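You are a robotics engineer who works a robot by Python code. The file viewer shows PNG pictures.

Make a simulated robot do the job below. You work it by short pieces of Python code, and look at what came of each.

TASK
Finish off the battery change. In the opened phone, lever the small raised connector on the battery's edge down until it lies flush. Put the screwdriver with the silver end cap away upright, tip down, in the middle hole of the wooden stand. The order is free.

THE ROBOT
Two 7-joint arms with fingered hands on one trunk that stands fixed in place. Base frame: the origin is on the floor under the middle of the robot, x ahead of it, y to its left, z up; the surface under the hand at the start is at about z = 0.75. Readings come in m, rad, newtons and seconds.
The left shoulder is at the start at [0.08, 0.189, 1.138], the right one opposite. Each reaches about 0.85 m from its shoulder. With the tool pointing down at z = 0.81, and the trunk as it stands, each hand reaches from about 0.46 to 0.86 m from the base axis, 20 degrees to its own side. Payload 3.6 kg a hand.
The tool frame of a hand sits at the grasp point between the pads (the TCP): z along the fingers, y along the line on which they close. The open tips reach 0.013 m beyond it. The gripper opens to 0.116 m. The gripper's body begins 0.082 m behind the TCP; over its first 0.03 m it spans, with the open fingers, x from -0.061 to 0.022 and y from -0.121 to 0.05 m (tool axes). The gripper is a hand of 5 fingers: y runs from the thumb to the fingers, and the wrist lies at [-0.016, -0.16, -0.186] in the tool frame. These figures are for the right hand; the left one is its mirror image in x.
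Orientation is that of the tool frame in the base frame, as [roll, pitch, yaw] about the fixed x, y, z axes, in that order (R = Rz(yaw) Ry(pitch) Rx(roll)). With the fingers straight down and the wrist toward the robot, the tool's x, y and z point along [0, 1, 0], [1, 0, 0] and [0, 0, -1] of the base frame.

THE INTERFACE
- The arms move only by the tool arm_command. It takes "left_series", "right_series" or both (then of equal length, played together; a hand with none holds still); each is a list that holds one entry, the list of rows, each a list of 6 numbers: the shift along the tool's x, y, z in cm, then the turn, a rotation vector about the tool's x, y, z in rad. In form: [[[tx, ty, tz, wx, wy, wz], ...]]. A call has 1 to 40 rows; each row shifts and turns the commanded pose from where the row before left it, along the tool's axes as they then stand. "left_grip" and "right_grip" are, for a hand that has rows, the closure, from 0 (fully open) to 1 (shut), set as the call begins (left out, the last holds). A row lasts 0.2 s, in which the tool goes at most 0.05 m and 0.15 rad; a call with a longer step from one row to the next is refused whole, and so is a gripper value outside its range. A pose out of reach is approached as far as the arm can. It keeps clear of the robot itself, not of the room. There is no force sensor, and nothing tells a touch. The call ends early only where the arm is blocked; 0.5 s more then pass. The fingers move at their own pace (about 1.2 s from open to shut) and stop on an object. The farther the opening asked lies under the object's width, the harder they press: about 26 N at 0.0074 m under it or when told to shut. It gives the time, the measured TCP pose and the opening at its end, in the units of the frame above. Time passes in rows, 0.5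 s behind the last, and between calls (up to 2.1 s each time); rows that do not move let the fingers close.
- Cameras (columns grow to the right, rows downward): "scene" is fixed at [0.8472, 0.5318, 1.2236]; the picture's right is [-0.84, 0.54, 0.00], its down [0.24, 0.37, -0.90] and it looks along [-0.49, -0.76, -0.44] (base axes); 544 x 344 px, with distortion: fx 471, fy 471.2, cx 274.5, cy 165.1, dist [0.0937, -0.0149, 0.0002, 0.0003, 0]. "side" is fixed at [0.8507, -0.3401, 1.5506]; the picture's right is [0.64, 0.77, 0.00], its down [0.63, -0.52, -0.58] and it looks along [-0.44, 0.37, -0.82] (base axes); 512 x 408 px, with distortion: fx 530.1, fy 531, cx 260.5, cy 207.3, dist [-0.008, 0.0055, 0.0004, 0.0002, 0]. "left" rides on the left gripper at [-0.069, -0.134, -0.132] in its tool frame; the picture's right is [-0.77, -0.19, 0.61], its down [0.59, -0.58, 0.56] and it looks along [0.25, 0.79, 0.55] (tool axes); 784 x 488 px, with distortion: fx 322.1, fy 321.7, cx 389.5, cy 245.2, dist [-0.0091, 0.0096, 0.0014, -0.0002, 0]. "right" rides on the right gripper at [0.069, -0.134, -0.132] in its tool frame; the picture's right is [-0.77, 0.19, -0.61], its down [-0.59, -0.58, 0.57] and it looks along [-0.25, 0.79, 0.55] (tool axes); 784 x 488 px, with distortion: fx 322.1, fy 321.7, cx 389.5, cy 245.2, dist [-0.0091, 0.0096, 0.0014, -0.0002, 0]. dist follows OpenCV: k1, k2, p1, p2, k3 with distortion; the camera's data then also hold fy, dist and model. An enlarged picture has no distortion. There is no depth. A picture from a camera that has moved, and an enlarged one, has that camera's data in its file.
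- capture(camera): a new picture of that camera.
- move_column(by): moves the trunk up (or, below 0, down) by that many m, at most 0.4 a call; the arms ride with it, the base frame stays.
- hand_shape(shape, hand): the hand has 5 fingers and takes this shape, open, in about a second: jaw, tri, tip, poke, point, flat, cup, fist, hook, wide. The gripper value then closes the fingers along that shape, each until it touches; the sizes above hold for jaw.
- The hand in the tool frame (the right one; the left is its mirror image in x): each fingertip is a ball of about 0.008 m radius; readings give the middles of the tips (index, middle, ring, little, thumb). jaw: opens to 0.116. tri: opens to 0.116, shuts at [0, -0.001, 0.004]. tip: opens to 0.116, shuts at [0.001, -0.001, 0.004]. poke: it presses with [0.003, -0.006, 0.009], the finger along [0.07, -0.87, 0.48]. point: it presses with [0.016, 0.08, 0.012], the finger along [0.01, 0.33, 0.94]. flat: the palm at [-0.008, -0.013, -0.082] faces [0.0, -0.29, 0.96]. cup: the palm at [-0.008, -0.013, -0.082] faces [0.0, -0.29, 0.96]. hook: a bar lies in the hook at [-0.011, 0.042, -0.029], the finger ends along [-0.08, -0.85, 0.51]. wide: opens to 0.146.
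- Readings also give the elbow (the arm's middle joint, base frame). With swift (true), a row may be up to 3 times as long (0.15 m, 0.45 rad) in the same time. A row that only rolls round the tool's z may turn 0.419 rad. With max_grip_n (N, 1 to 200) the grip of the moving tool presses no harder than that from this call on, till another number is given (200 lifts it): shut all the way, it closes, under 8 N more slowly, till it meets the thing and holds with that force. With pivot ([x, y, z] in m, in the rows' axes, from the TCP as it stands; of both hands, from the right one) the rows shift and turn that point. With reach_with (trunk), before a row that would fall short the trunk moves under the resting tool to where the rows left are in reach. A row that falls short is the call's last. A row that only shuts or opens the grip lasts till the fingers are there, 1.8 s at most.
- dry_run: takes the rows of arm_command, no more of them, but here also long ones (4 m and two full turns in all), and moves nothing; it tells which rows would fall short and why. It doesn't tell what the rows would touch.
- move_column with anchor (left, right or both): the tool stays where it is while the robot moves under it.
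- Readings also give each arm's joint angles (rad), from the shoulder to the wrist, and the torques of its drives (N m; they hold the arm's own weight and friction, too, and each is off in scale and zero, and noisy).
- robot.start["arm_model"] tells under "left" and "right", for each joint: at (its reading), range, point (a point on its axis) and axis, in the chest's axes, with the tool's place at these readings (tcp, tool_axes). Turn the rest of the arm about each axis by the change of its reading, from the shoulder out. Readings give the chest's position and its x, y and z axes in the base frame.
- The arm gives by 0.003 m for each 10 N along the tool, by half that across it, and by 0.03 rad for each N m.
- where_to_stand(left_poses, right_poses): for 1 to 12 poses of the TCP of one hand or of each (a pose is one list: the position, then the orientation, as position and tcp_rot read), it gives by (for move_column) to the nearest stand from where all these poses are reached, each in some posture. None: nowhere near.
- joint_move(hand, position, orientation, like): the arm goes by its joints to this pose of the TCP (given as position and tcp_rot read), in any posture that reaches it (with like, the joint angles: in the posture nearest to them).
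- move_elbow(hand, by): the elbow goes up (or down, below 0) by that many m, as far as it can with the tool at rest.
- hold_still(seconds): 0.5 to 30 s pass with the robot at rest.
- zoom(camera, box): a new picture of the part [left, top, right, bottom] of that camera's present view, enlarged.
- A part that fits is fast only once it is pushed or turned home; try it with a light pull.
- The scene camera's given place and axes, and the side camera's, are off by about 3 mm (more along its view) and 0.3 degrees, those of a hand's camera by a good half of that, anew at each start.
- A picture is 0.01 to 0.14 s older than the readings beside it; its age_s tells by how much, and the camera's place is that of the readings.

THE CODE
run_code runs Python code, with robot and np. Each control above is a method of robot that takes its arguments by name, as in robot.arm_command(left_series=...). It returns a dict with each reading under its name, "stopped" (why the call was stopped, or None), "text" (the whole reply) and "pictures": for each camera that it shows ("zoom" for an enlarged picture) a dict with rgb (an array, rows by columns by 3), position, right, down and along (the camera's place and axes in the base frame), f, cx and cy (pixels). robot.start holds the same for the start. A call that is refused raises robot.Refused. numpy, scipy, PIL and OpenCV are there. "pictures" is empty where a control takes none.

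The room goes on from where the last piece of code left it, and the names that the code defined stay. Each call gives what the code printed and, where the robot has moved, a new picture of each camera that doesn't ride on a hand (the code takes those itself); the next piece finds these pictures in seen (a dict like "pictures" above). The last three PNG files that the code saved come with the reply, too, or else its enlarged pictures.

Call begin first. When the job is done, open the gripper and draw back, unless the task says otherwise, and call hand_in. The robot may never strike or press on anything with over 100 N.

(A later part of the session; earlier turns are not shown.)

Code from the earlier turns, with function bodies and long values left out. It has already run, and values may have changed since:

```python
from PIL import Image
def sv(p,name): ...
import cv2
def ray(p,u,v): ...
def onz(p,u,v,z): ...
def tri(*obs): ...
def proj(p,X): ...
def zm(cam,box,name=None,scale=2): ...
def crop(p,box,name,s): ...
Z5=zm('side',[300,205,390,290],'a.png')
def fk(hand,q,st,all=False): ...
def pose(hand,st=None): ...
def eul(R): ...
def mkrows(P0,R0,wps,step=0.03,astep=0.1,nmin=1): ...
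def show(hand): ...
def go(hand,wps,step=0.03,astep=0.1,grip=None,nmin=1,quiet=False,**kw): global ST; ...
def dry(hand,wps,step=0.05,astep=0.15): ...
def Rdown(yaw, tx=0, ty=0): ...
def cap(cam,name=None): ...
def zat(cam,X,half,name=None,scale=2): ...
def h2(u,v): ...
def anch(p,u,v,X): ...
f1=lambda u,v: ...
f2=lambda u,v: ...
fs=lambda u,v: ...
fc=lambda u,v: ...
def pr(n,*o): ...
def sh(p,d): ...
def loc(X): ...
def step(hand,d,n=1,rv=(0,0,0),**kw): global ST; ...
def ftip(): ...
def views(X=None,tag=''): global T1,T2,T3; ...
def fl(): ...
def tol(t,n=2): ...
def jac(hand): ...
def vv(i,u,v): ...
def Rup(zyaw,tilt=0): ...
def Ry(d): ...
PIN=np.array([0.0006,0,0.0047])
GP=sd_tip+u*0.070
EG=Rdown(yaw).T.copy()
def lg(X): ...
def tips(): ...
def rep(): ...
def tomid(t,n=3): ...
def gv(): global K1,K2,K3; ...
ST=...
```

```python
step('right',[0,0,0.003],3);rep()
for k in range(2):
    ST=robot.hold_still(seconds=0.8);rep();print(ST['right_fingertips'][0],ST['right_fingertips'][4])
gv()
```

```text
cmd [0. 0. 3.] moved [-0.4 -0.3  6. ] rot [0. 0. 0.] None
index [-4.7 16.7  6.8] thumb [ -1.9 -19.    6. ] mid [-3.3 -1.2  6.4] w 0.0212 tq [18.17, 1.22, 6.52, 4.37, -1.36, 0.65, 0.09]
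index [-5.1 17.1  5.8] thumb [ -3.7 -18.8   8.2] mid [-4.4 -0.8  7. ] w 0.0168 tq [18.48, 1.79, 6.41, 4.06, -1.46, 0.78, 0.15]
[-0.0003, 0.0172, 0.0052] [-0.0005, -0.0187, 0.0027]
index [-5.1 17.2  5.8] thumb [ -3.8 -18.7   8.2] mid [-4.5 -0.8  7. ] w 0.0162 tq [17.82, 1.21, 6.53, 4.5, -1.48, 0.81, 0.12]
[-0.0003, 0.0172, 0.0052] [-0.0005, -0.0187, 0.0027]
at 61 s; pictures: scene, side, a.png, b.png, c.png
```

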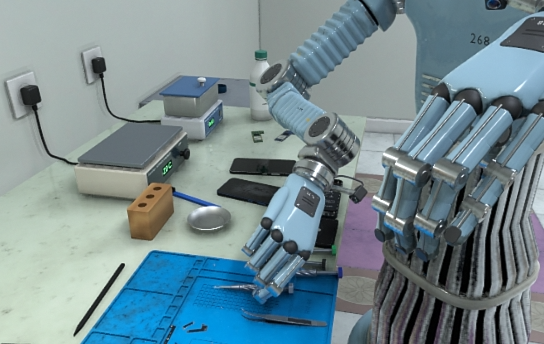

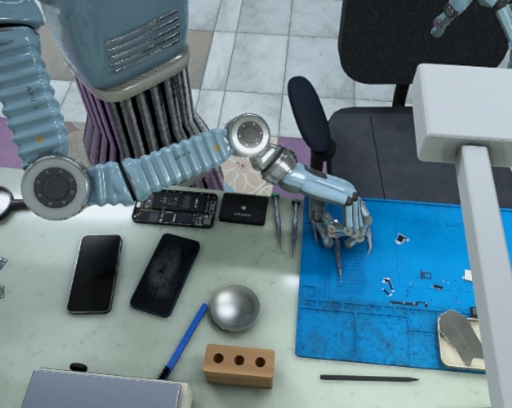

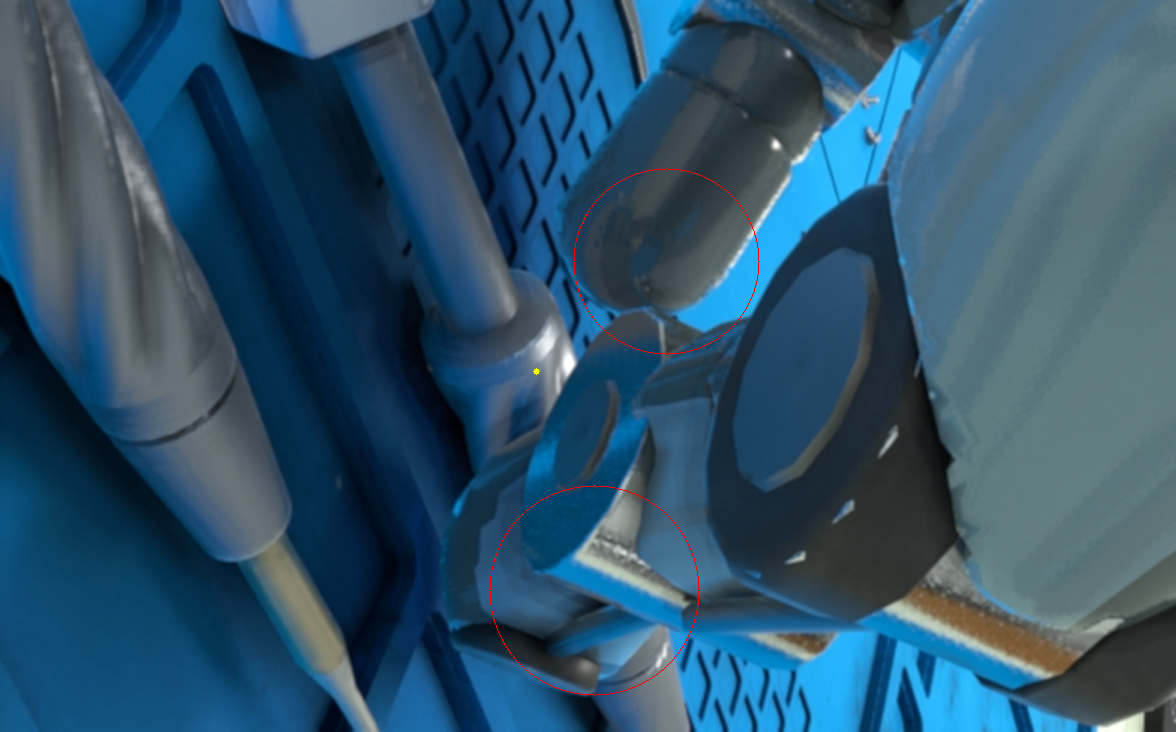

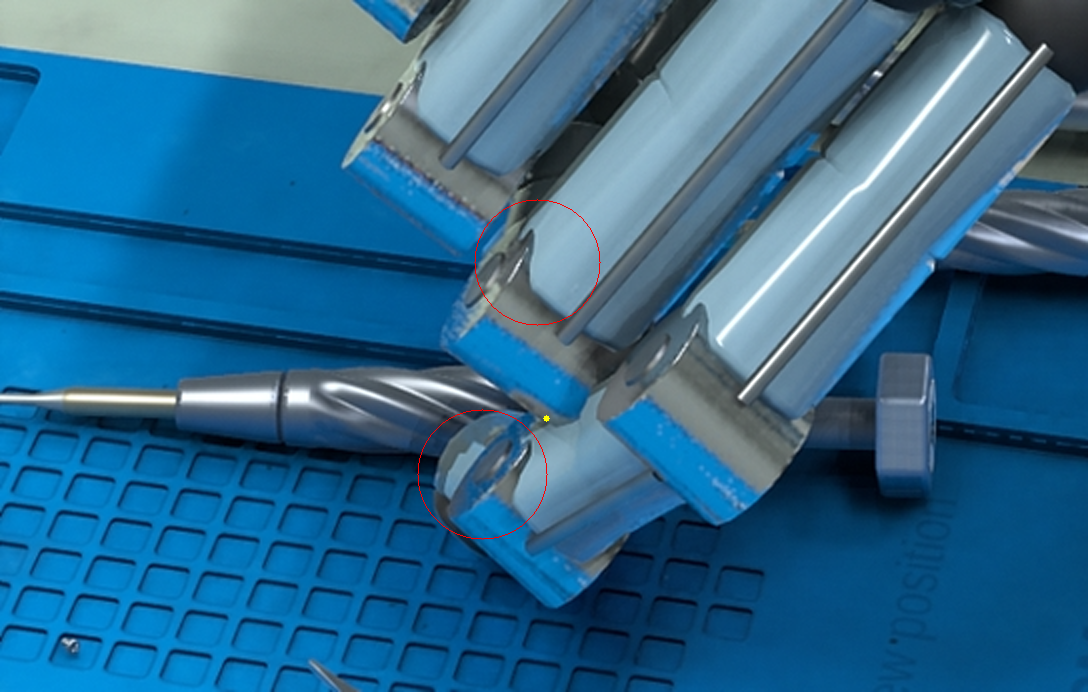

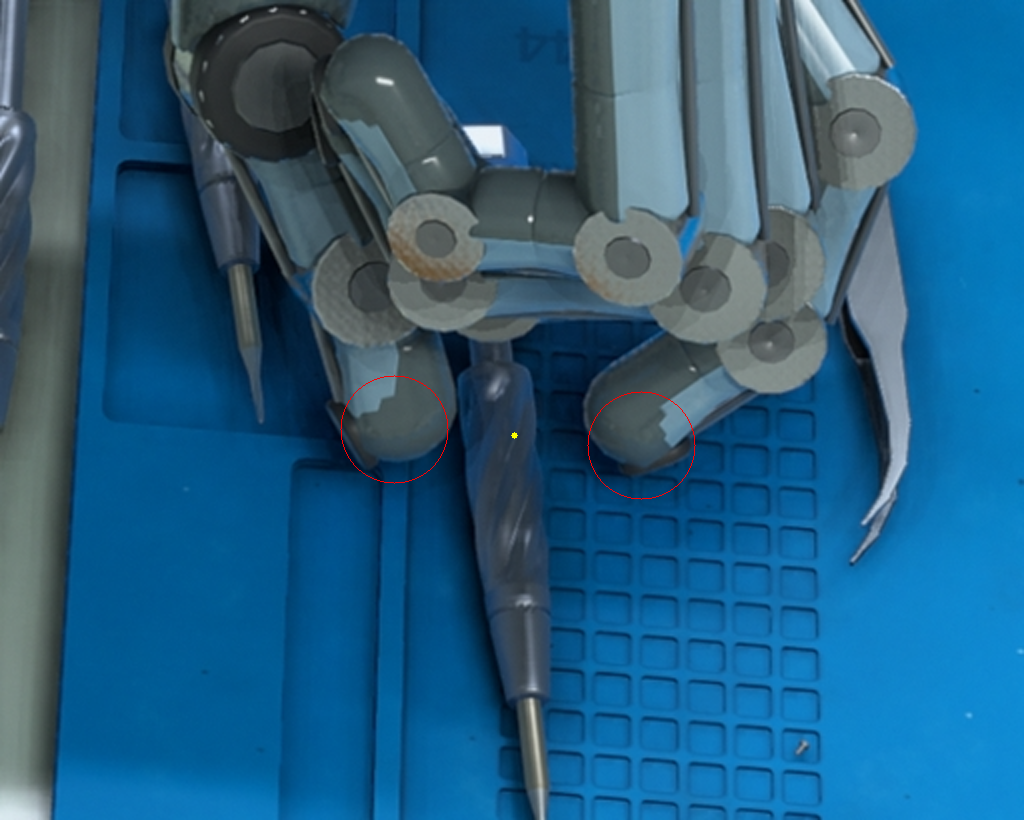

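```python
step('right',EG.T@np.array([0,-2.3,-1.3])/1000,3);rep()
ST=robot.hold_still(seconds=0.6);rep()
ST=robot.arm_command(right_series=[[[0]*6]*8],right_grip=1.0,max_grip_n=12);rep();print(ST['right_fingertips'][0],ST['right_fingertips'][4])
ST=robot.hold_still(seconds=0.6);rep()
gv()
```

```text
cmd [-1.4629 -1.7748 -1.3   ] moved [-1.9 -3.  -1.7] rot [0. 0. 0.] None
index [-5.6 13.7  4.1] thumb [ -4.2 -22.2   6.5] mid [-4.9 -4.3  5.3] w 0.0163 tq [17.11, 2.15, 6.53, 4.15, -1.4, 0.7, 0.12]
index [-5.8 13.4  3.9] thumb [ -4.7 -22.3   4.9] mid [-5.2 -4.4  4.4] w 0.0157 tq [17.26, 2.11, 6.36, 4.2, -1.41, 0.95, 0.15]
index [-3.3  4.1  4.6] thumb [ -4.4 -14.9   4.8] mid [-3.9 -5.4  4.7] w 0.0012 tq [16.41, 0.46, 5.83, 4.58, -0.86, 1.03, 0.24]
[0.0017, 0.0081, 0.0037] [0.0007, -0.0109, 0.0043]
index [-3.3  4.1  4.6] thumb [ -4.4 -14.9   4.8] mid [-3.9 -5.4  4.7] w 0.0012 tq [16.54, 0.65, 5.55, 4.16, -0.83, 0.96, 0.24]
at 66 s; pictures: scene, side, a.png, b.png, c.png
```

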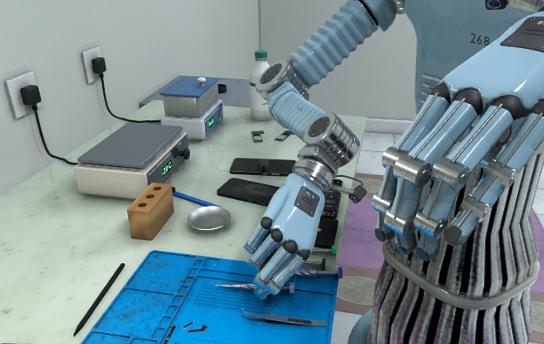

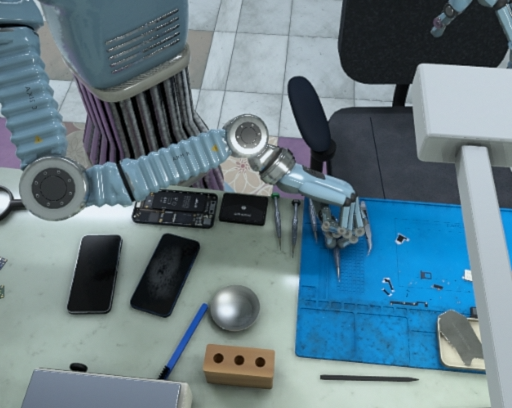

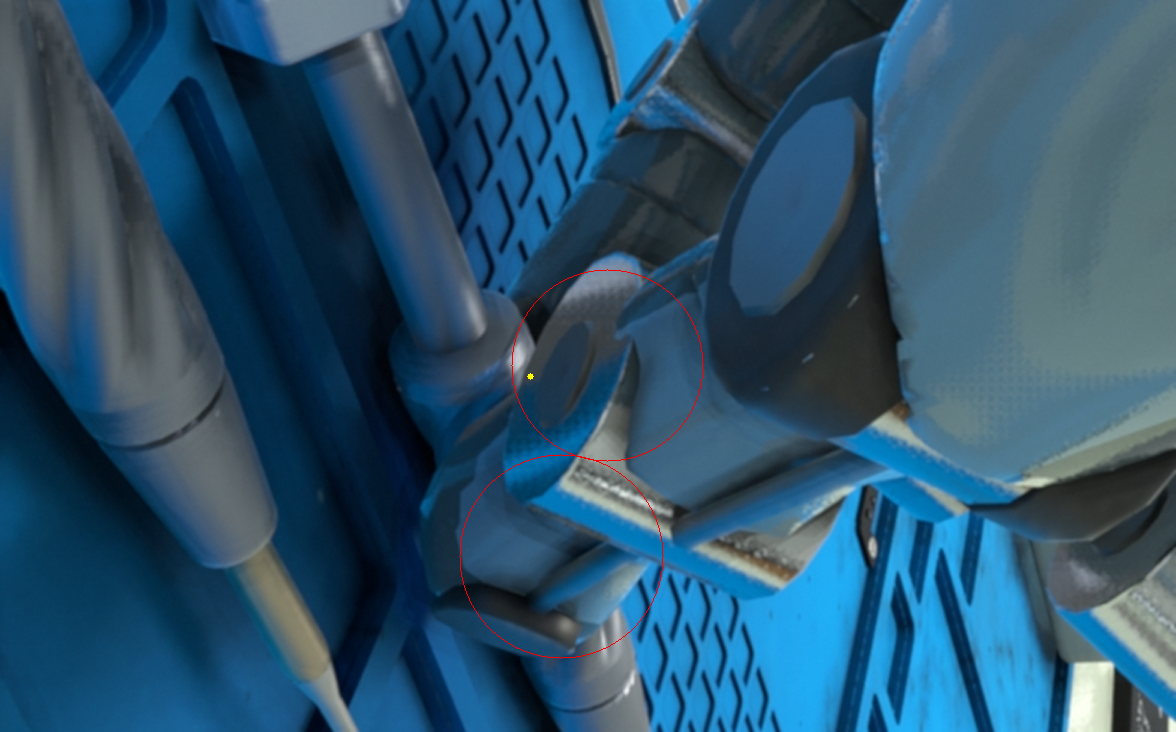

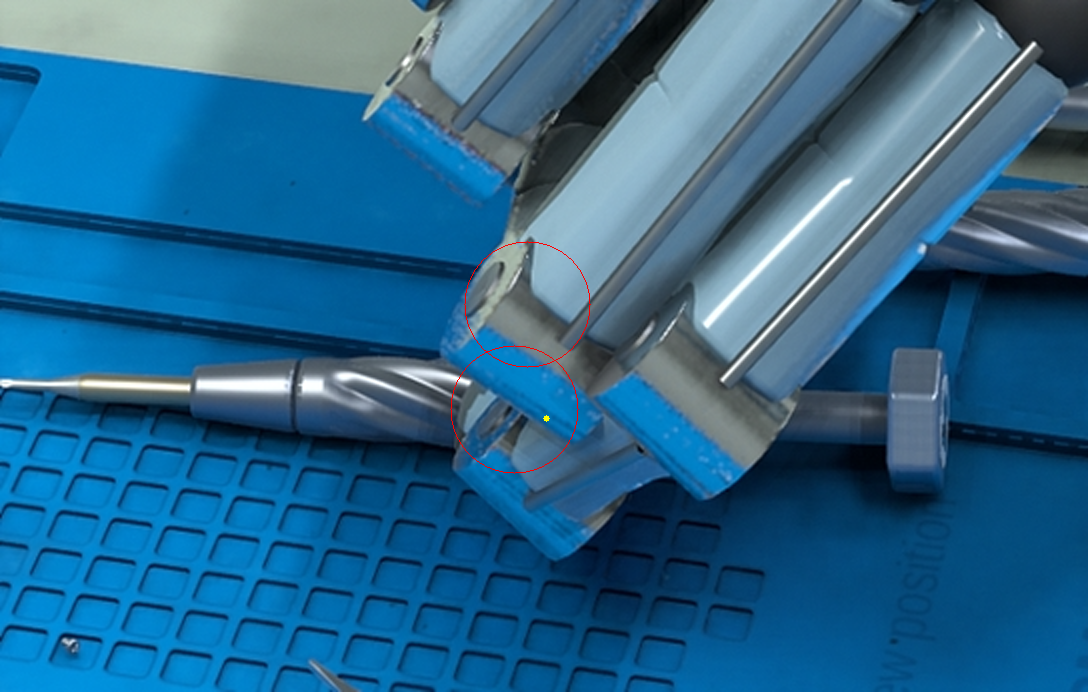

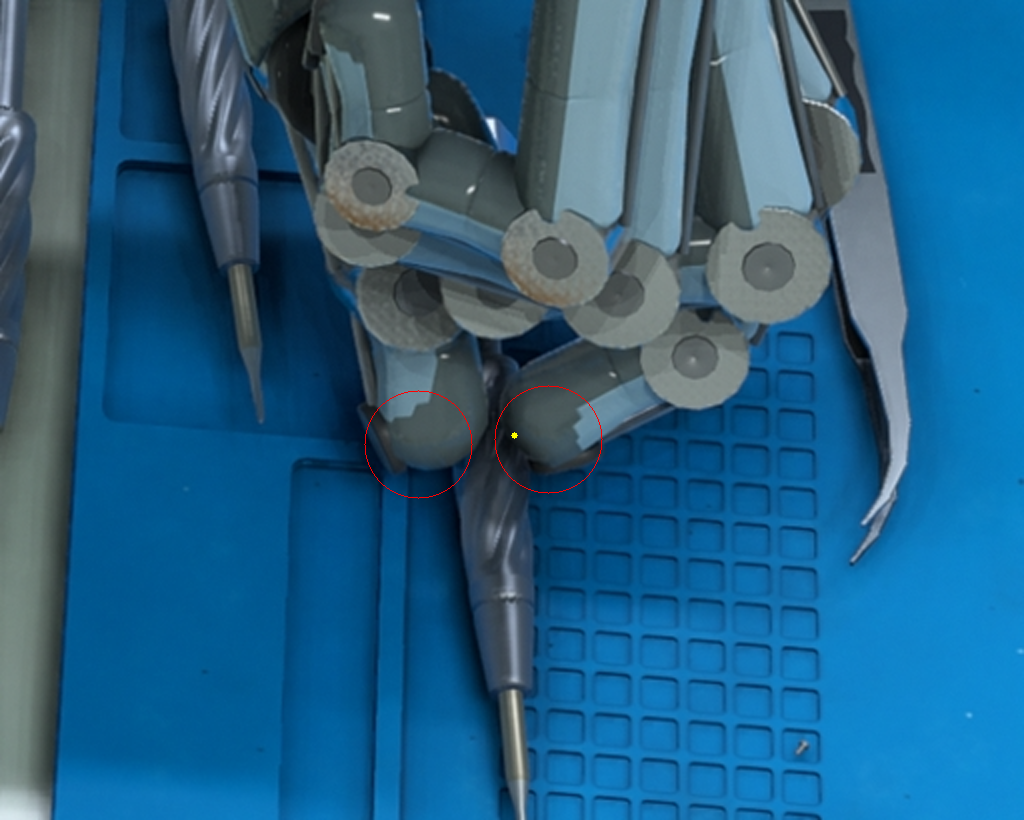

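```python
ST=robot.arm_command(right_series=[[[0]*6]*8],right_grip=0.84);rep()
ST=robot.hold_still(seconds=0.6);rep();print(ST['right_fingertips'][0],ST['right_fingertips'][4])
K1=zat('right',GP+[0,0,0.0]+EG.T@[0,-0.008,0],80,'a.png',2);K2=zat('scene',GP+[0,0,0.0]+EG.T@[-0.015,-0.008,0],45,'b.png');K3=zat('side',GP+[0,0,0.0],43,'c.png')
```

```text
index [-4.8 13.3  5.5] thumb [ -3.6 -22.3   5.6] mid [-4.2 -4.5  5.5] w 0.0164 tq [17.78, 1.34, 6.68, 4.37, -1.43, 0.81, 0.12]
index [-4.7 13.4  5.5] thumb [ -3.5 -22.2   5.6] mid [-4.1 -4.4  5.5] w 0.0164 tq [17.69, 1.46, 6.72, 4.3, -1.44, 0.77, 0.08]
[-0.0004, 0.0171, 0.0033] [0.0006, -0.0185, 0.0028]
at 69 s; pictures: scene, side, a.png, b.png, c.png
```

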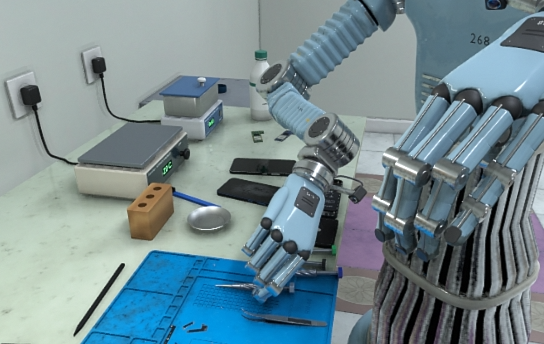

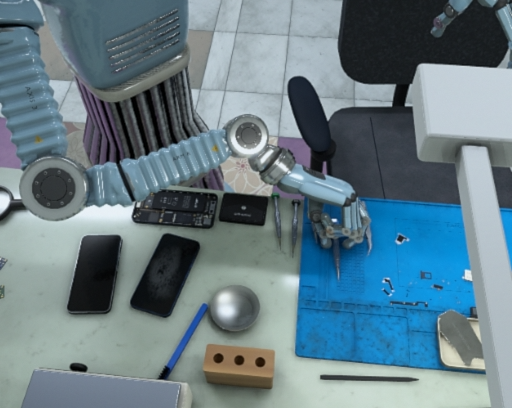

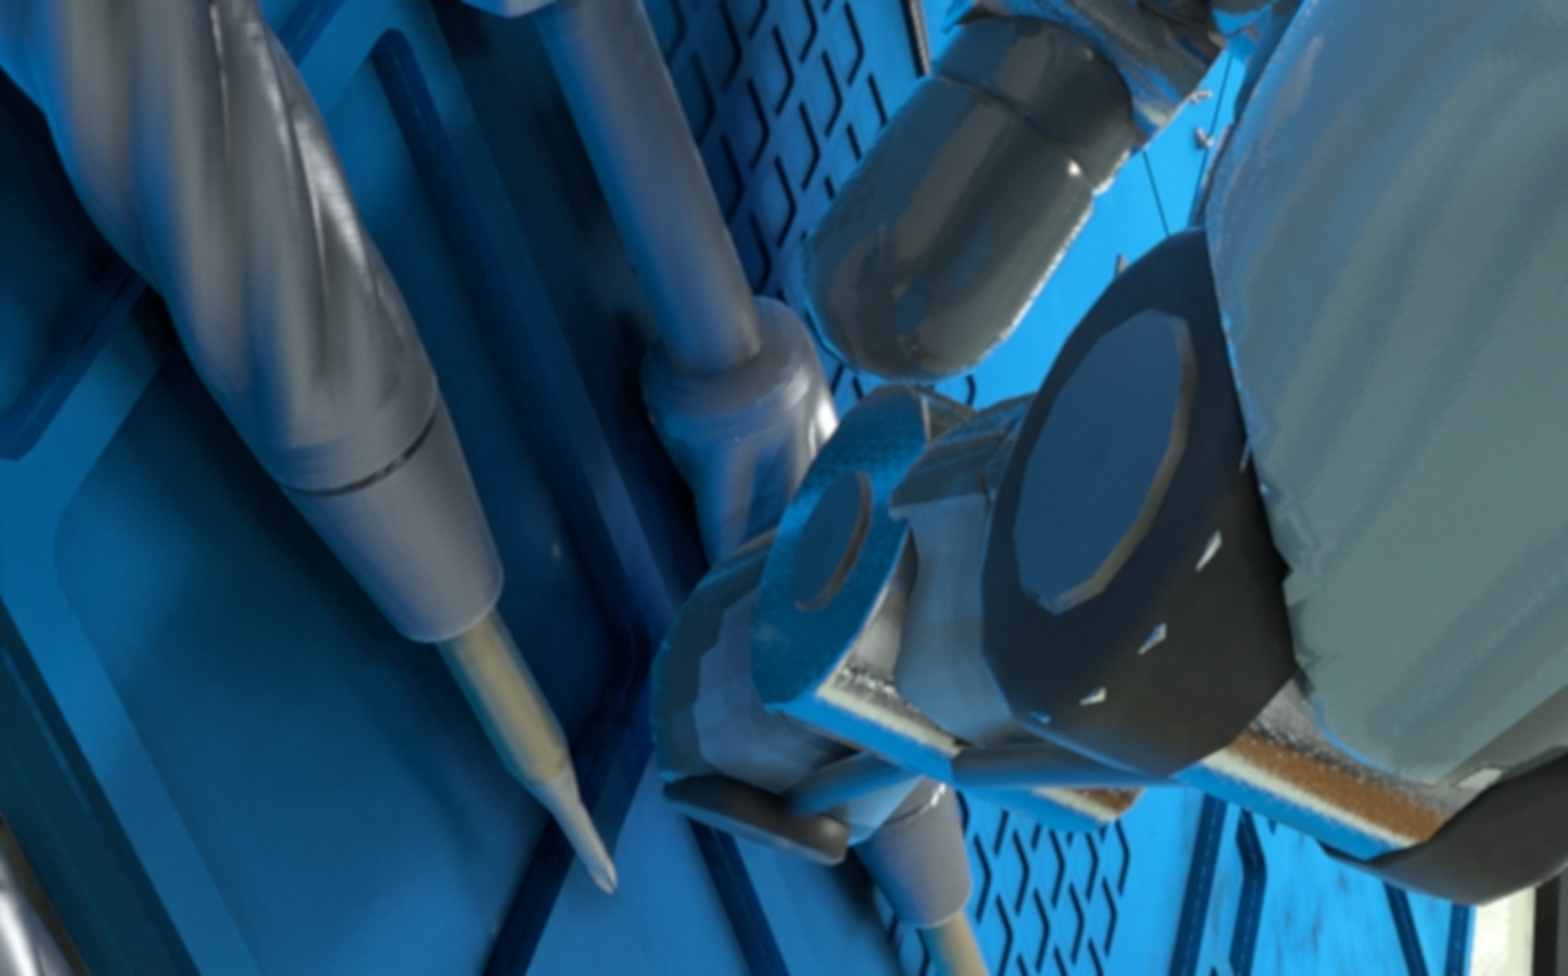

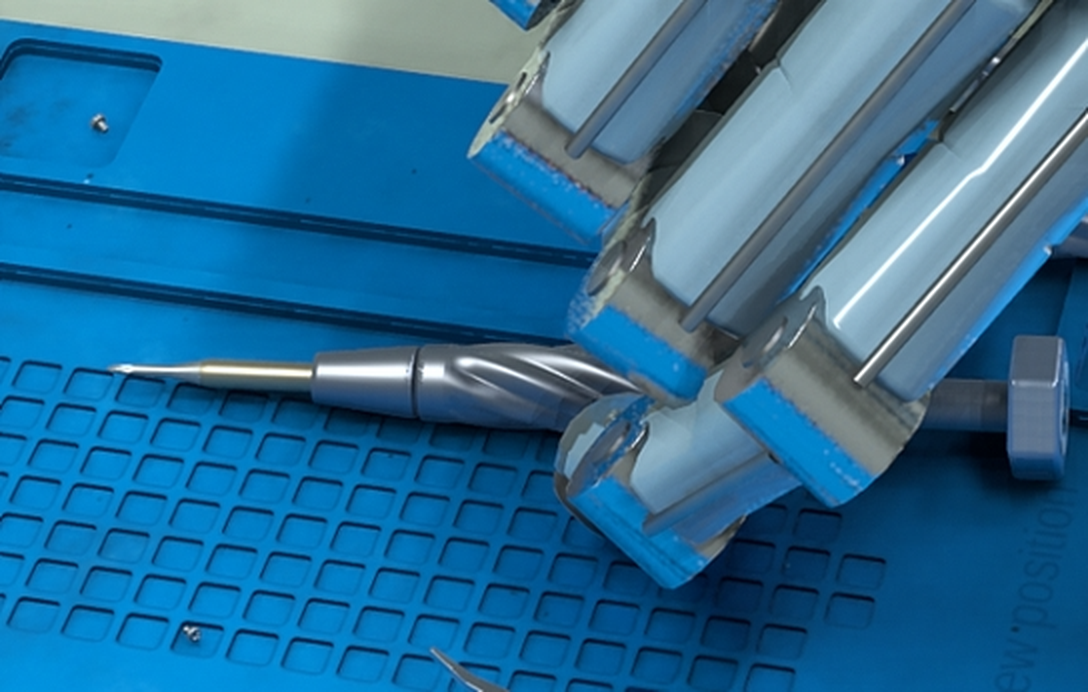

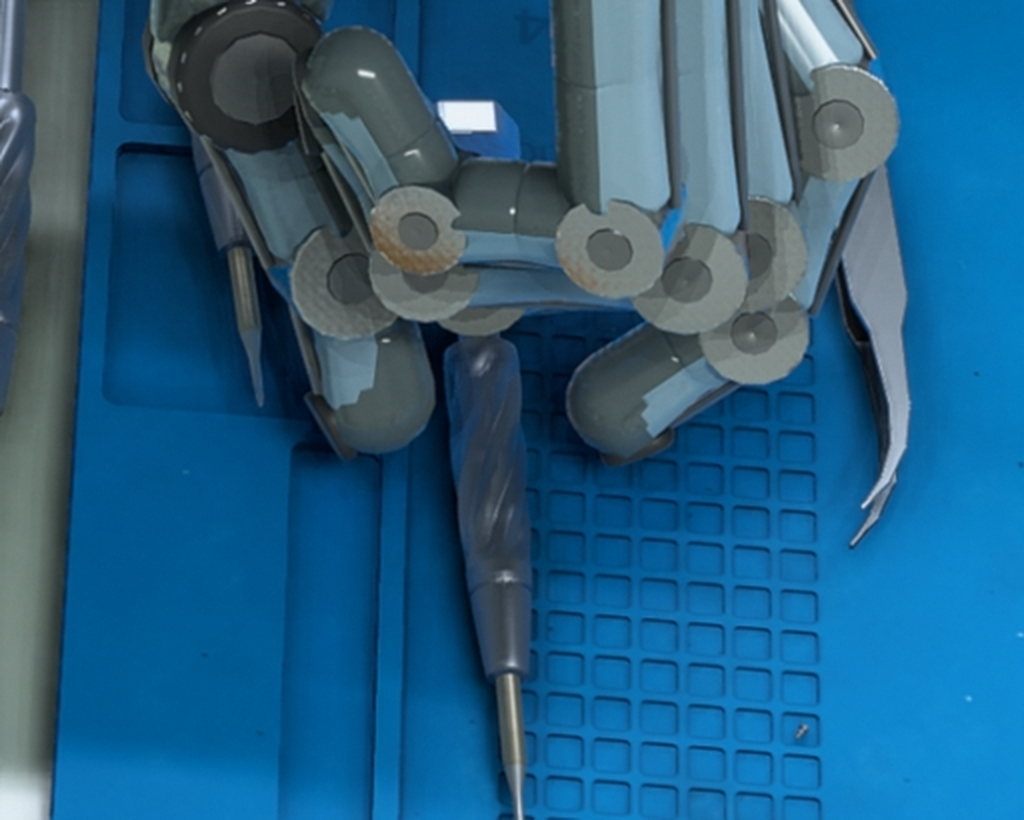

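```python
h=lambda u,v:((u+.5)/2-.5,(v+.5)/2-.5)
X0,e=tri((K1,*h(940,912)),(K2,*h(314,377)),(K3,*h(509,675)));print('bit start',lg(X0),e)
b1=anch(K1,*h(940,912),X0);b2=anch(K2,*h(314,377),X0);b3=anch(K3,*h(509,675),X0)
def q(n,*o):
    X,e=tri(*o);print(n,lg(X),e);return X
q('blue tip',(b1,*h(612,892)),(b3,*h(261,406)))
q('handle end',(b1,*h(712,335)),(b3,*h(481,350)))
q('index',(b1,*h(912,272)),(b3,*h(617,402)))
q('index3',(b1,*h(912,272)),(b3,*h(617,402)),(b2,*h(613,458)))
q('thumb',(b1,*h(780,700)),(b3,*h(378,398)))
q('thumb nail',(b1,*h(757,822)),(b3,*h(330,425)))
q('screw',(b2,*h(190,633)),(b3,*h(802,732)))
q('speck on rim',(b2,*h(414,171)),(b3,*h(205,655)))
q('speck in pocket',(b1,*h(555,548)),(b3,*h(318,385)))
q('speck 2',(b2,*h(68,227)),(b3,*h(325,825)))
q('cap top',(b2,*h(1038,341)),(b3,*h(472,116)))
for z in (-6,-5,-4,-3): print(z,lg(onz(b1,*h(555,548),GP[2]+z/1000)))
print(lg(onz(Z5,329/2,357/2,0.7545)))
```

```text
bit start [-43.3  -4.7  -2.8] [0.0016, 0.0014, 0.0022]
blue tip [  1.1 -36.9  -2.1] [0.0006, 0.0006]
handle end [10.9 -3.9 -1.9] [0.0007, 0.0007]
index [-1.3 14.2  3.5] [0.0007, 0.0007]
index3 [-2.2 14.1  4.1] [0.0014, 0.0006, 0.0013]
thumb [ -1.2 -21.1   3.4] [0.0002, 0.0002]
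thumb nail [ -4.7 -27.7   2.2] [0.0004, 0.0004]
screw [-50.1  36.7  -6.7] [0.0003, 0.0003]
speck on rim [-38.9 -47.6  -4.8] [0.0001, 0.0001]
speck in pocket [ 10.6 -24.7  -7.5] [0.0041, 0.0041]
speck 2 [-74.7 -30.2   0.8] [0.0059, 0.0059]
cap top [44.5 -4.9 10.4] [0.001, 0.001]
-6 [ 12.4 -21.4  -6. ]
-5 [ 13.9 -22.7  -5. ]
-4 [ 15.3 -24.1  -4. ]
-3 [ 16.8 -25.5  -3. ]
[ 10.8 -19.7  -5.8]
at 69 s; pictures: none, as the robot has not moved
```

```python
ST=robot.arm_command(right_series=[[[0]*6]*8],right_grip=1.0,max_grip_n=7);rep()
ST=robot.hold_still(seconds=0.6);rep()
step('right',EG.T@np.array([0,0,2.0])/1000,2);rep()
step('right',EG.T@np.array([0,10,0])/1000,6);rep()
K1=zat('right',GP+[0,0,0.0],80,'a.png',1);K2=zat('scene',GP+[0,0,0.0]+EG.T@[-0.012,0.005,0],45,'b.png');K3=zat('side',GP+[0,0,0.0],43,'c.png')
```

```text
index [-3.6  1.7  3.9] thumb [ -3.2 -16.6   4.2] mid [-3.4 -7.4  4.1] w 0.0038 tq [16.87, 0.72, 5.58, 3.99, -0.68, 0.67, 0.15]
index [-3.7  2.5  4.4] thumb [ -3.  -18.2   5.9] mid [-3.4 -7.9  5.2] w 0.0039 tq [15.91, 1.06, 5.52, 4.02, -0.75, 0.68, 0.18]
cmd [0. 0. 2.] moved [-0.4  2.   1.3] rot [0. 0. 0.] None
index [-2.2  3.8  5.7] thumb [ -1.1 -15.2   6.6] mid [-1.6 -5.7  6.2] w 0.0037 tq [17.29, 1.82, 6.61, 4.11, -1.4, 0.87, 0.19]
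cmd [6.3604 7.7166 0.    ] moved [5.2 8.1 0. ] rot [0. 0. 0.] None
index [-0.3 10.5  6.1] thumb [-0.1 -6.5  7.2] mid [-0.2  2.   6.7] w 0.0038 tq [17.04, 0.69, 6.05, 3.38, -0.9, 0.91, 0.2]
at 75 s; pictures: scene, side, a.png, b.png, c.png
```

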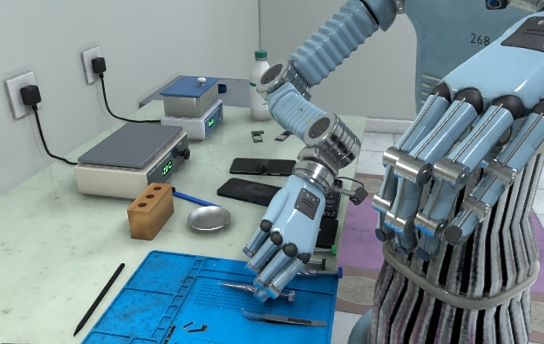

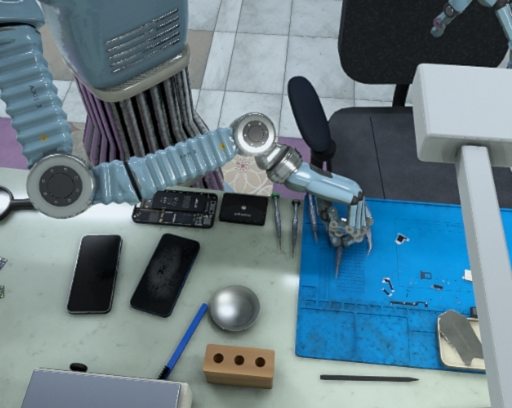

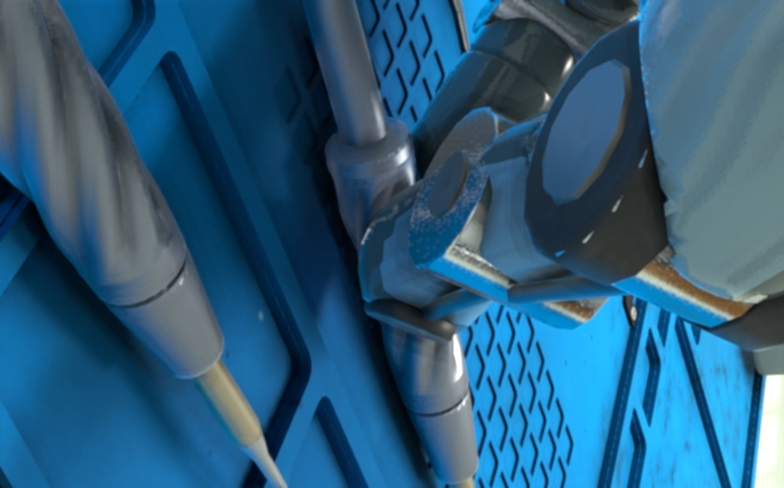

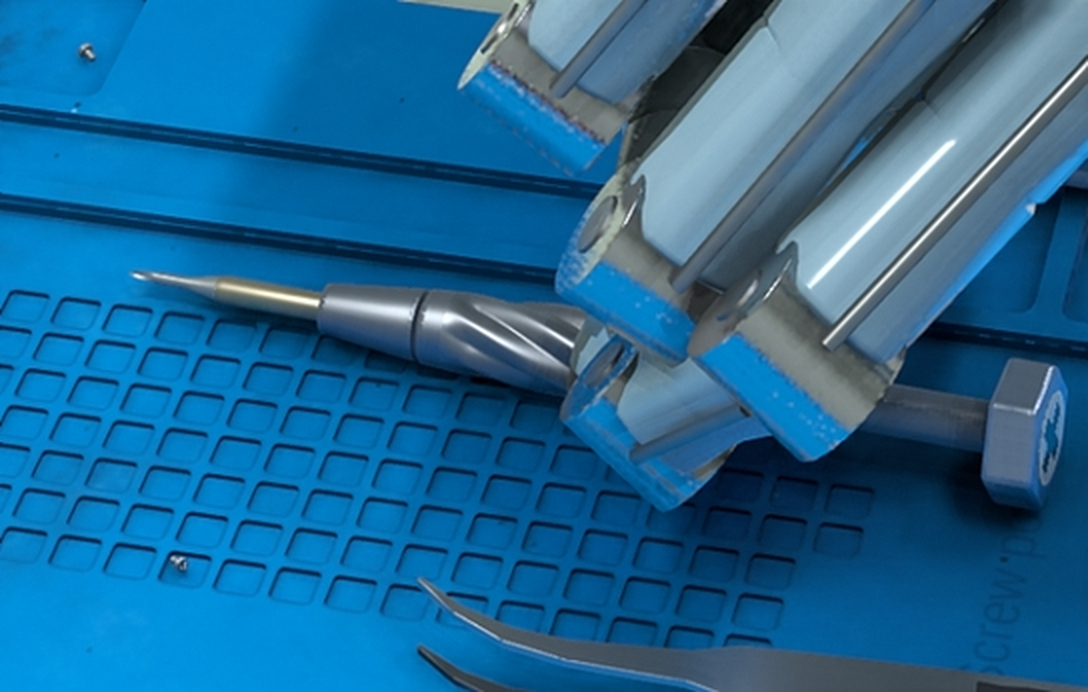

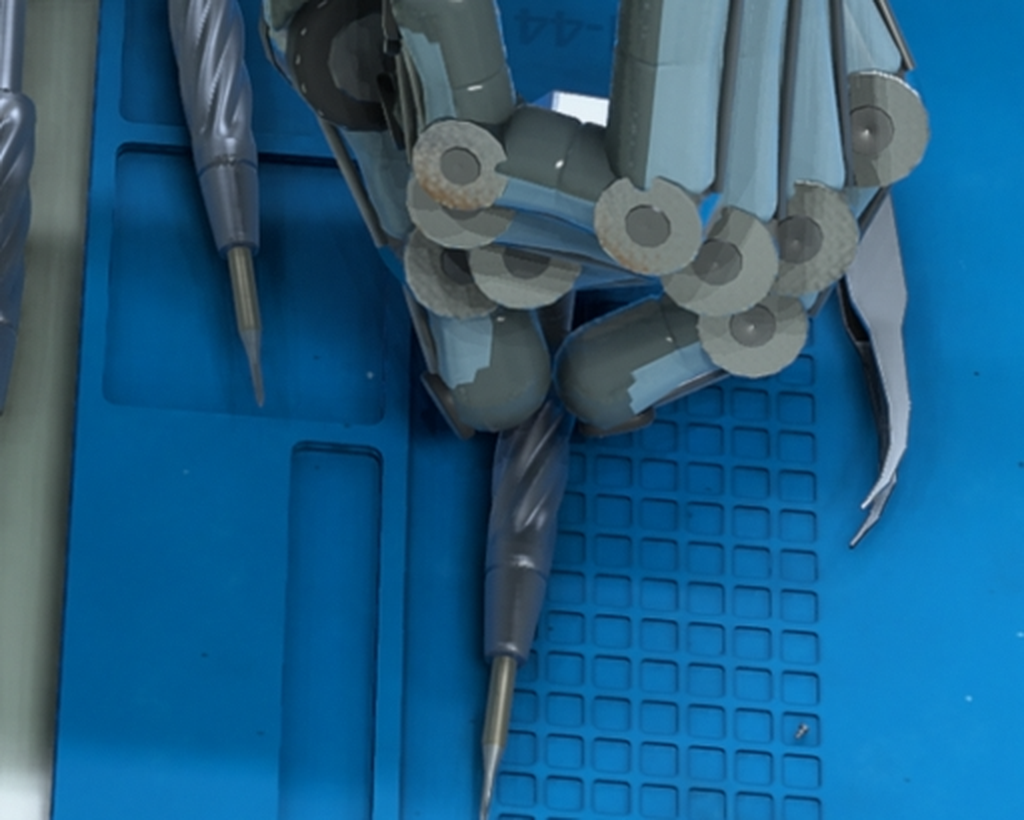

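```python
step('right',[0,0,0.004],2)
ST=robot.arm_command(right_series=[[[0]*6]*4],right_grip=0.86);rep()
step('right',EG.T@np.array([25,0,55])/1000,6);rep()
K1=zat('right',GP+[0,0,0.0],120,'a.png',2);K2=zat('scene',GP+EG.T@[-0.01,0.005,0],48,'b.png');K3=zat('side',GP+EG.T@[-0.01,0.005,0],48,'c.png')
```

```text
cmd [0. 0. 4.] moved [ 1.7 -0.9  2.9] rot [0. 0. 0.] None
index [-5.3 22.8  9.9] thumb [-2.8 -9.7 10.5] mid [-4.   6.6 10.2] w 0.0156 tq [18.24, 1.06, 6.81, 4.32, -1.43, 0.8, 0.1]
cmd [-19.2914  15.901   55.    ] moved [-21.4  16.9  54.1] rot [0. 0. 0.] None
index [22.  22.3 64. ] thumb [ 24.5 -10.2  64.6] mid [23.2  6.  64.3] w 0.0156 tq [18.3, 0.63, 6.66, 4.12, -1.46, 0.63, 0.06]
at 79 s; pictures: scene, side, a.png, b.png, c.png
```

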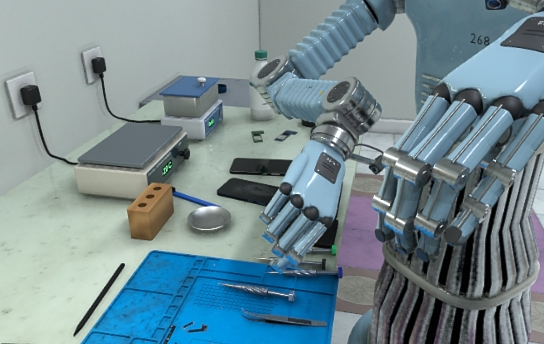

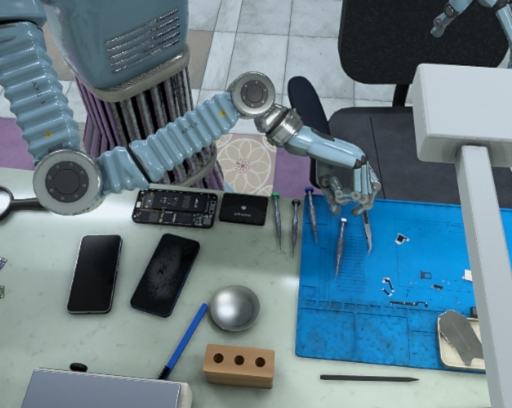

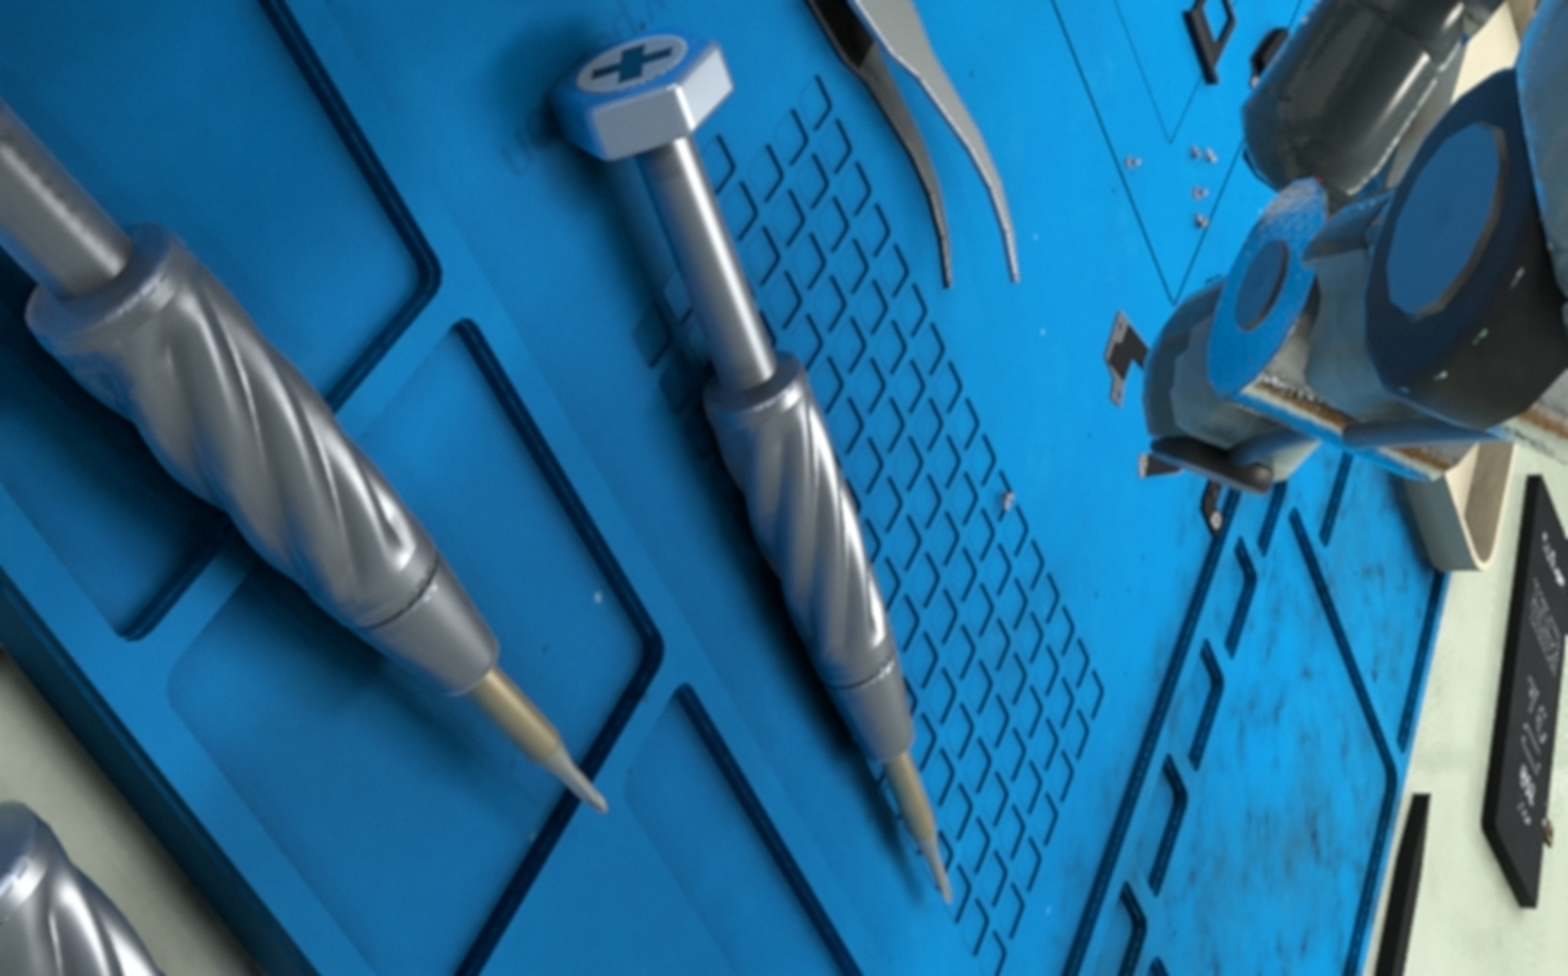

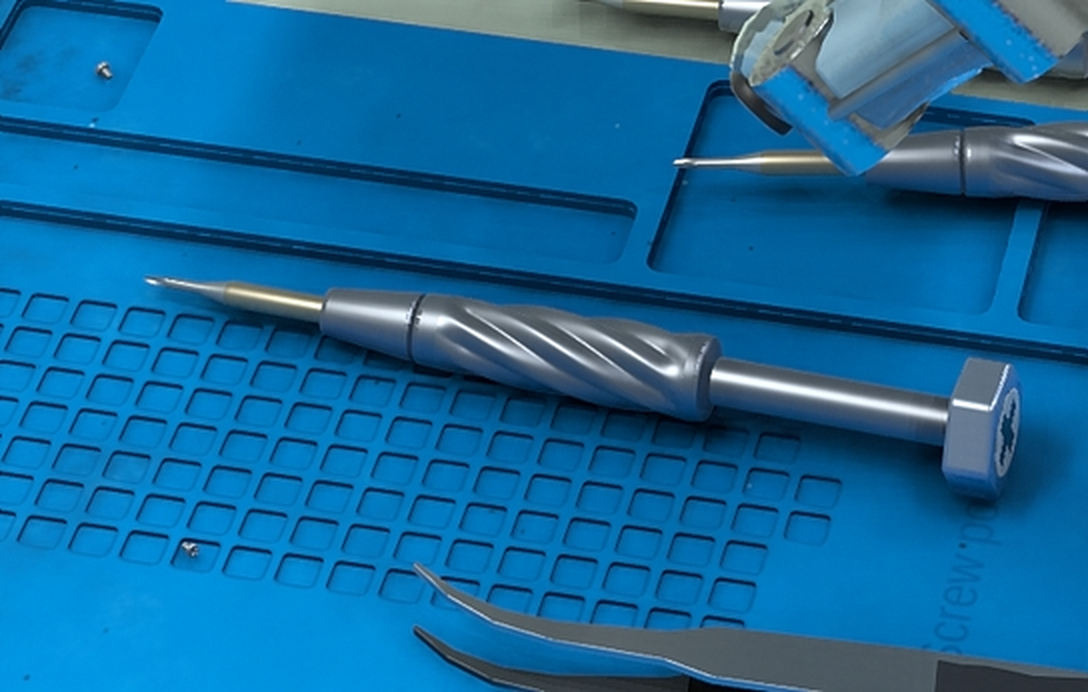

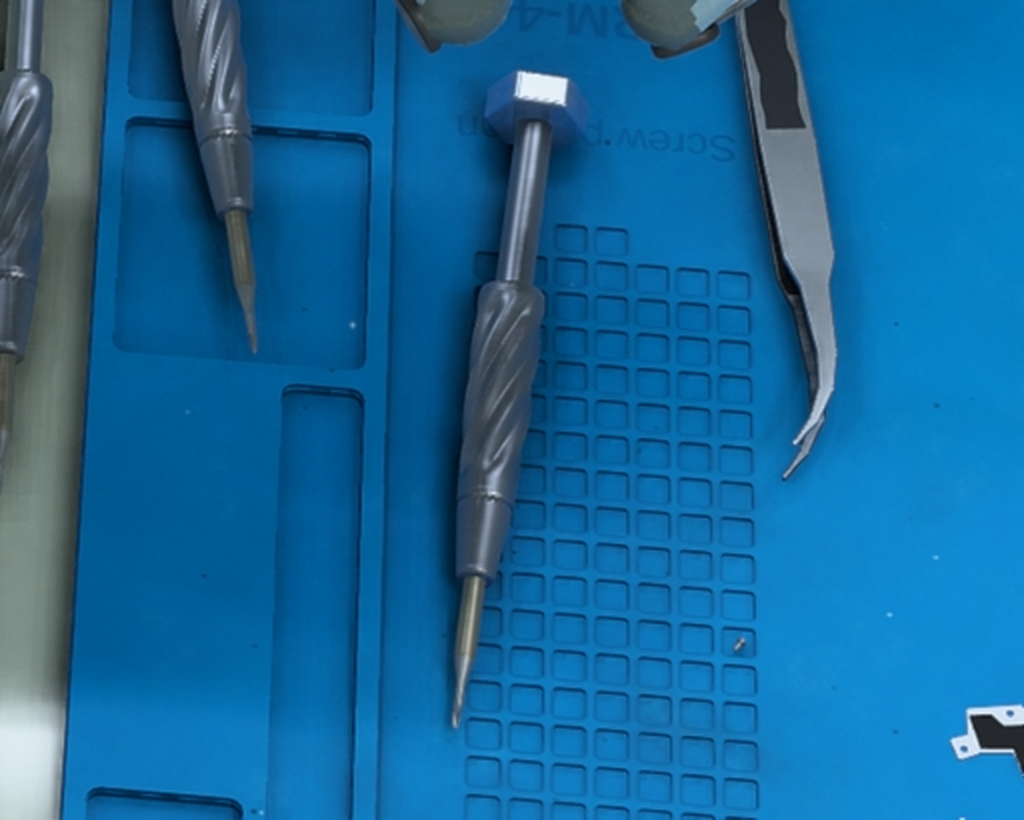

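```python
X0,e=tri((K1,*h(1007,501)),(K2,*h(190,549)),(K3,*h(740,645)));print('screw',lg(X0),e)
X0,e=tri((K1,*h(950,904)),(K2,*h(146,280)),(K3,*h(455,728)));print('tip',lg(X0),e)
b1=anch(K1,*h(950,904),X0);b2=anch(K2,*h(146,280),X0);b3=anch(K3,*h(455,728),X0)
dK2=b2['position']-K2['position'];dK3=b3['position']-K3['position'];print(b1['position']-K1['position'],dK2,dK3)
sd_tip=X0
sd_cap=q('cap',(b1,*h(632,62)),(b2,*h(1008,433)))
q('bit',(b1,*h(896,752)),(b2,*h(324,311)),(b3,*h(474,574)))
HE=q('handle end',(b1,*h(748,372)),(b2,*h(712,379)),(b3,*h(513,296)))
q('screw',(b1,*h(1007,501)),(b2,*h(190,549)),(b3,*h(740,645)))
q('speck pocket',(b1,*h(598,598)),(b3,*h(352,325)))
q('speck pocket2',(b1,*h(547,648)),(b2,*h(750,248)))
q('speck main',(b1,*h(1043,331)),(b3,*h(889,615)))
q('grid corner',(b1,*h(818,76)),(b2,*h(829,514)),(b3,*h(750,272)))
q('rim corner',(b1,*h(662,660)),(b2,*h(651,265)),(b3,*h(360,366)))
q('tw low tip',(b1,*h(949,288)),(b2,*h(415,627)),(b3,*h(784,479)))
q('tw up tip',(b1,*h(1017,282)),(b2,*h(414,564)),(b3,*h(795,444)))
q('blue tip',(b1,*h(607,811)),(b2,*h(675,163)),(b3,*h(255,353)))
q('index',(b1,*h(1322,122)),(b3,*h(668,2)))
u=(sd_cap-sd_tip);print(np.linalg.norm(u));u/=np.linalg.norm(u);print(u,np.degrees(np.arctan2(u[1],u[0]))-90)
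print('neck dia',np.linalg.norm(HE-K3['position'])/K3['f']*34/2,'handle',np.linalg.norm(HE-K3['position'])/K3['f']*68/2,'cap',np.linalg.norm(HE-K3['position'])/K3['f']*102/2)
```

```text
screw [-49.5  37.5  -6.3] [0.0006, 0.0012, 0.0012]
tip [-65.5  -9.   -4. ] [0.0005, 0.0013, 0.0013]
[0.0002 0.0004 0.0002] [-0.0012  0.0002  0.0004] [ 0.001  -0.0006 -0.0006]
cap [50.5 13.4  1.2] [0.0006, 0.0006]
bit [-40.1  -4.2  -2. ] [0.0005, 0.0007, 0.0008]
handle end [12.1  6.2 -0.7] [0.0009, 0.0008, 0.0003]
screw [-49.5  37.5  -6.3] [0.0002, 0.0003, 0.0002]
speck pocket [ 10.2 -19.6  -7.1] [0.0, 0.0]
speck pocket2 [ 12.7 -27.4  -6.7] [0.0005, 0.0005]
speck main [-43.6  62.3  -7.3] [0.0001, 0.0001]
grid corner [24.3 40.2  0.8] [0.0026, 0.0091, 0.0095]
rim corner [  0.3 -19.7  -4.2] [0.0005, 0.0003, 0.0005]
tw low tip [-19.3  47.9  -6.1] [0.0004, 0.0005, 0.0003]
tw up tip [-18.9  48.    4.1] [0.0004, 0.0004, 0.0002]
blue tip [  1.2 -36.7  -1. ] [0.0004, 0.0004, 0.0001]
index [25.6 23.9 64.8] [0.0005, 0.0005]
0.11823420183478685
[-0.6364  0.7701  0.0445] 39.5714633662393
neck dia 0.005651365042240478 handle 0.011302730084480956 cap 0.016954095126721434
at 79 s; pictures: none, as the robot has not moved
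```

```python
ROFF=EG.T@np.array([3.5,1.6,0.8])/1000   # picture frame = reading + ROFF
yaw=np.degrees(np.arctan2(u[1],u[0]))-90
PHI=25
RG=Rdown(yaw)@Ry(-PHI)
GP=sd_tip+u*0.089;print(GP,lg(GP))
EG=Rdown(yaw).T.copy();EG[2]*=-1
def tips():
    P,R=pose('right');return P+R@ST['right_fingertips'][0]+ROFF,P+R@ST['right_fingertips'][4]+ROFF
go('right',[(GP+[0,0,0.05]-RG@PIN-ROFF,RG)],grip=0.905,step=0.01,astep=0.05)
ST=robot.hold_still(seconds=0.8);rep()
tomid([0,1.5,16],6)
def gv():
    global K1,K2,K3
    K1=zat('right',GP+[0,0,0.005],75);K2=zat('scene',GP+[0,0,0.01],45);K3=zat('side',GP+[0,0,0.005],43)
    a,b=tips()
    for p,n,s in((K1,'a',2),(sh(K2,dK2),'b',2),(sh(K3,dK3),'c',2)):
        im=cv2.resize(p['rgb'],None,fx=s,fy=s,interpolation=cv2.INTER_CUBIC)
        for X in (a,b):
            if n=='a': X=X-ROFF
            q=(proj(p,X)+.5)*s-.5;rr=0.008*p['f']/np.linalg.norm(X-p['position'])*s
            cv2.circle(im,(int(q[0]),int(q[1])),int(rr),(255,0,0),1)
        q=(proj(p,GP)+.5)*s-.5;cv2.circle(im,(int(q[0]),int(q[1])),3,(255,255,0),-1)
        Image.fromarray(im).save(n+'.png')
gv()
```

```text
[0.5578 0.0857 0.7602] [0. 0. 0.]
right P [0.5595 0.0815 0.815 ] rpy [3.14  0.443 2.26 ] w 0.0173 q [0.932, 0.38, -0.986, 1.831, 0.108, -1.326, 0.469] elb [0.3144, -0.2429, 0.9373] stop None
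  err [ 0.0009 -0.0018  0.0011] [-0.0042 -0.0054 -0.0008]
index [-1.1 13.5 50.3] thumb [ -1.4 -16.9  50.6] mid [-1.3 -1.7 50.5] w 0.0173 tq [18.22, 0.08, 6.13, 4.49, -1.55, 0.92, 0.05]
cmd [  1.6537   2.9896 -34.4558] moved [  1.5   3.2 -35.3] rot [0.    0.001 0.002] None
index [ 0.4 16.7 15. ] thumb [  0.1 -13.7  15.3] mid [ 0.3  1.5 15.2] w 0.0173 tq [17.07, 0.78, 5.71, 4.82, -1.6, 0.92, 0.14]
at 82 s; pictures: scene, side, a.png, b.png, c.png
```

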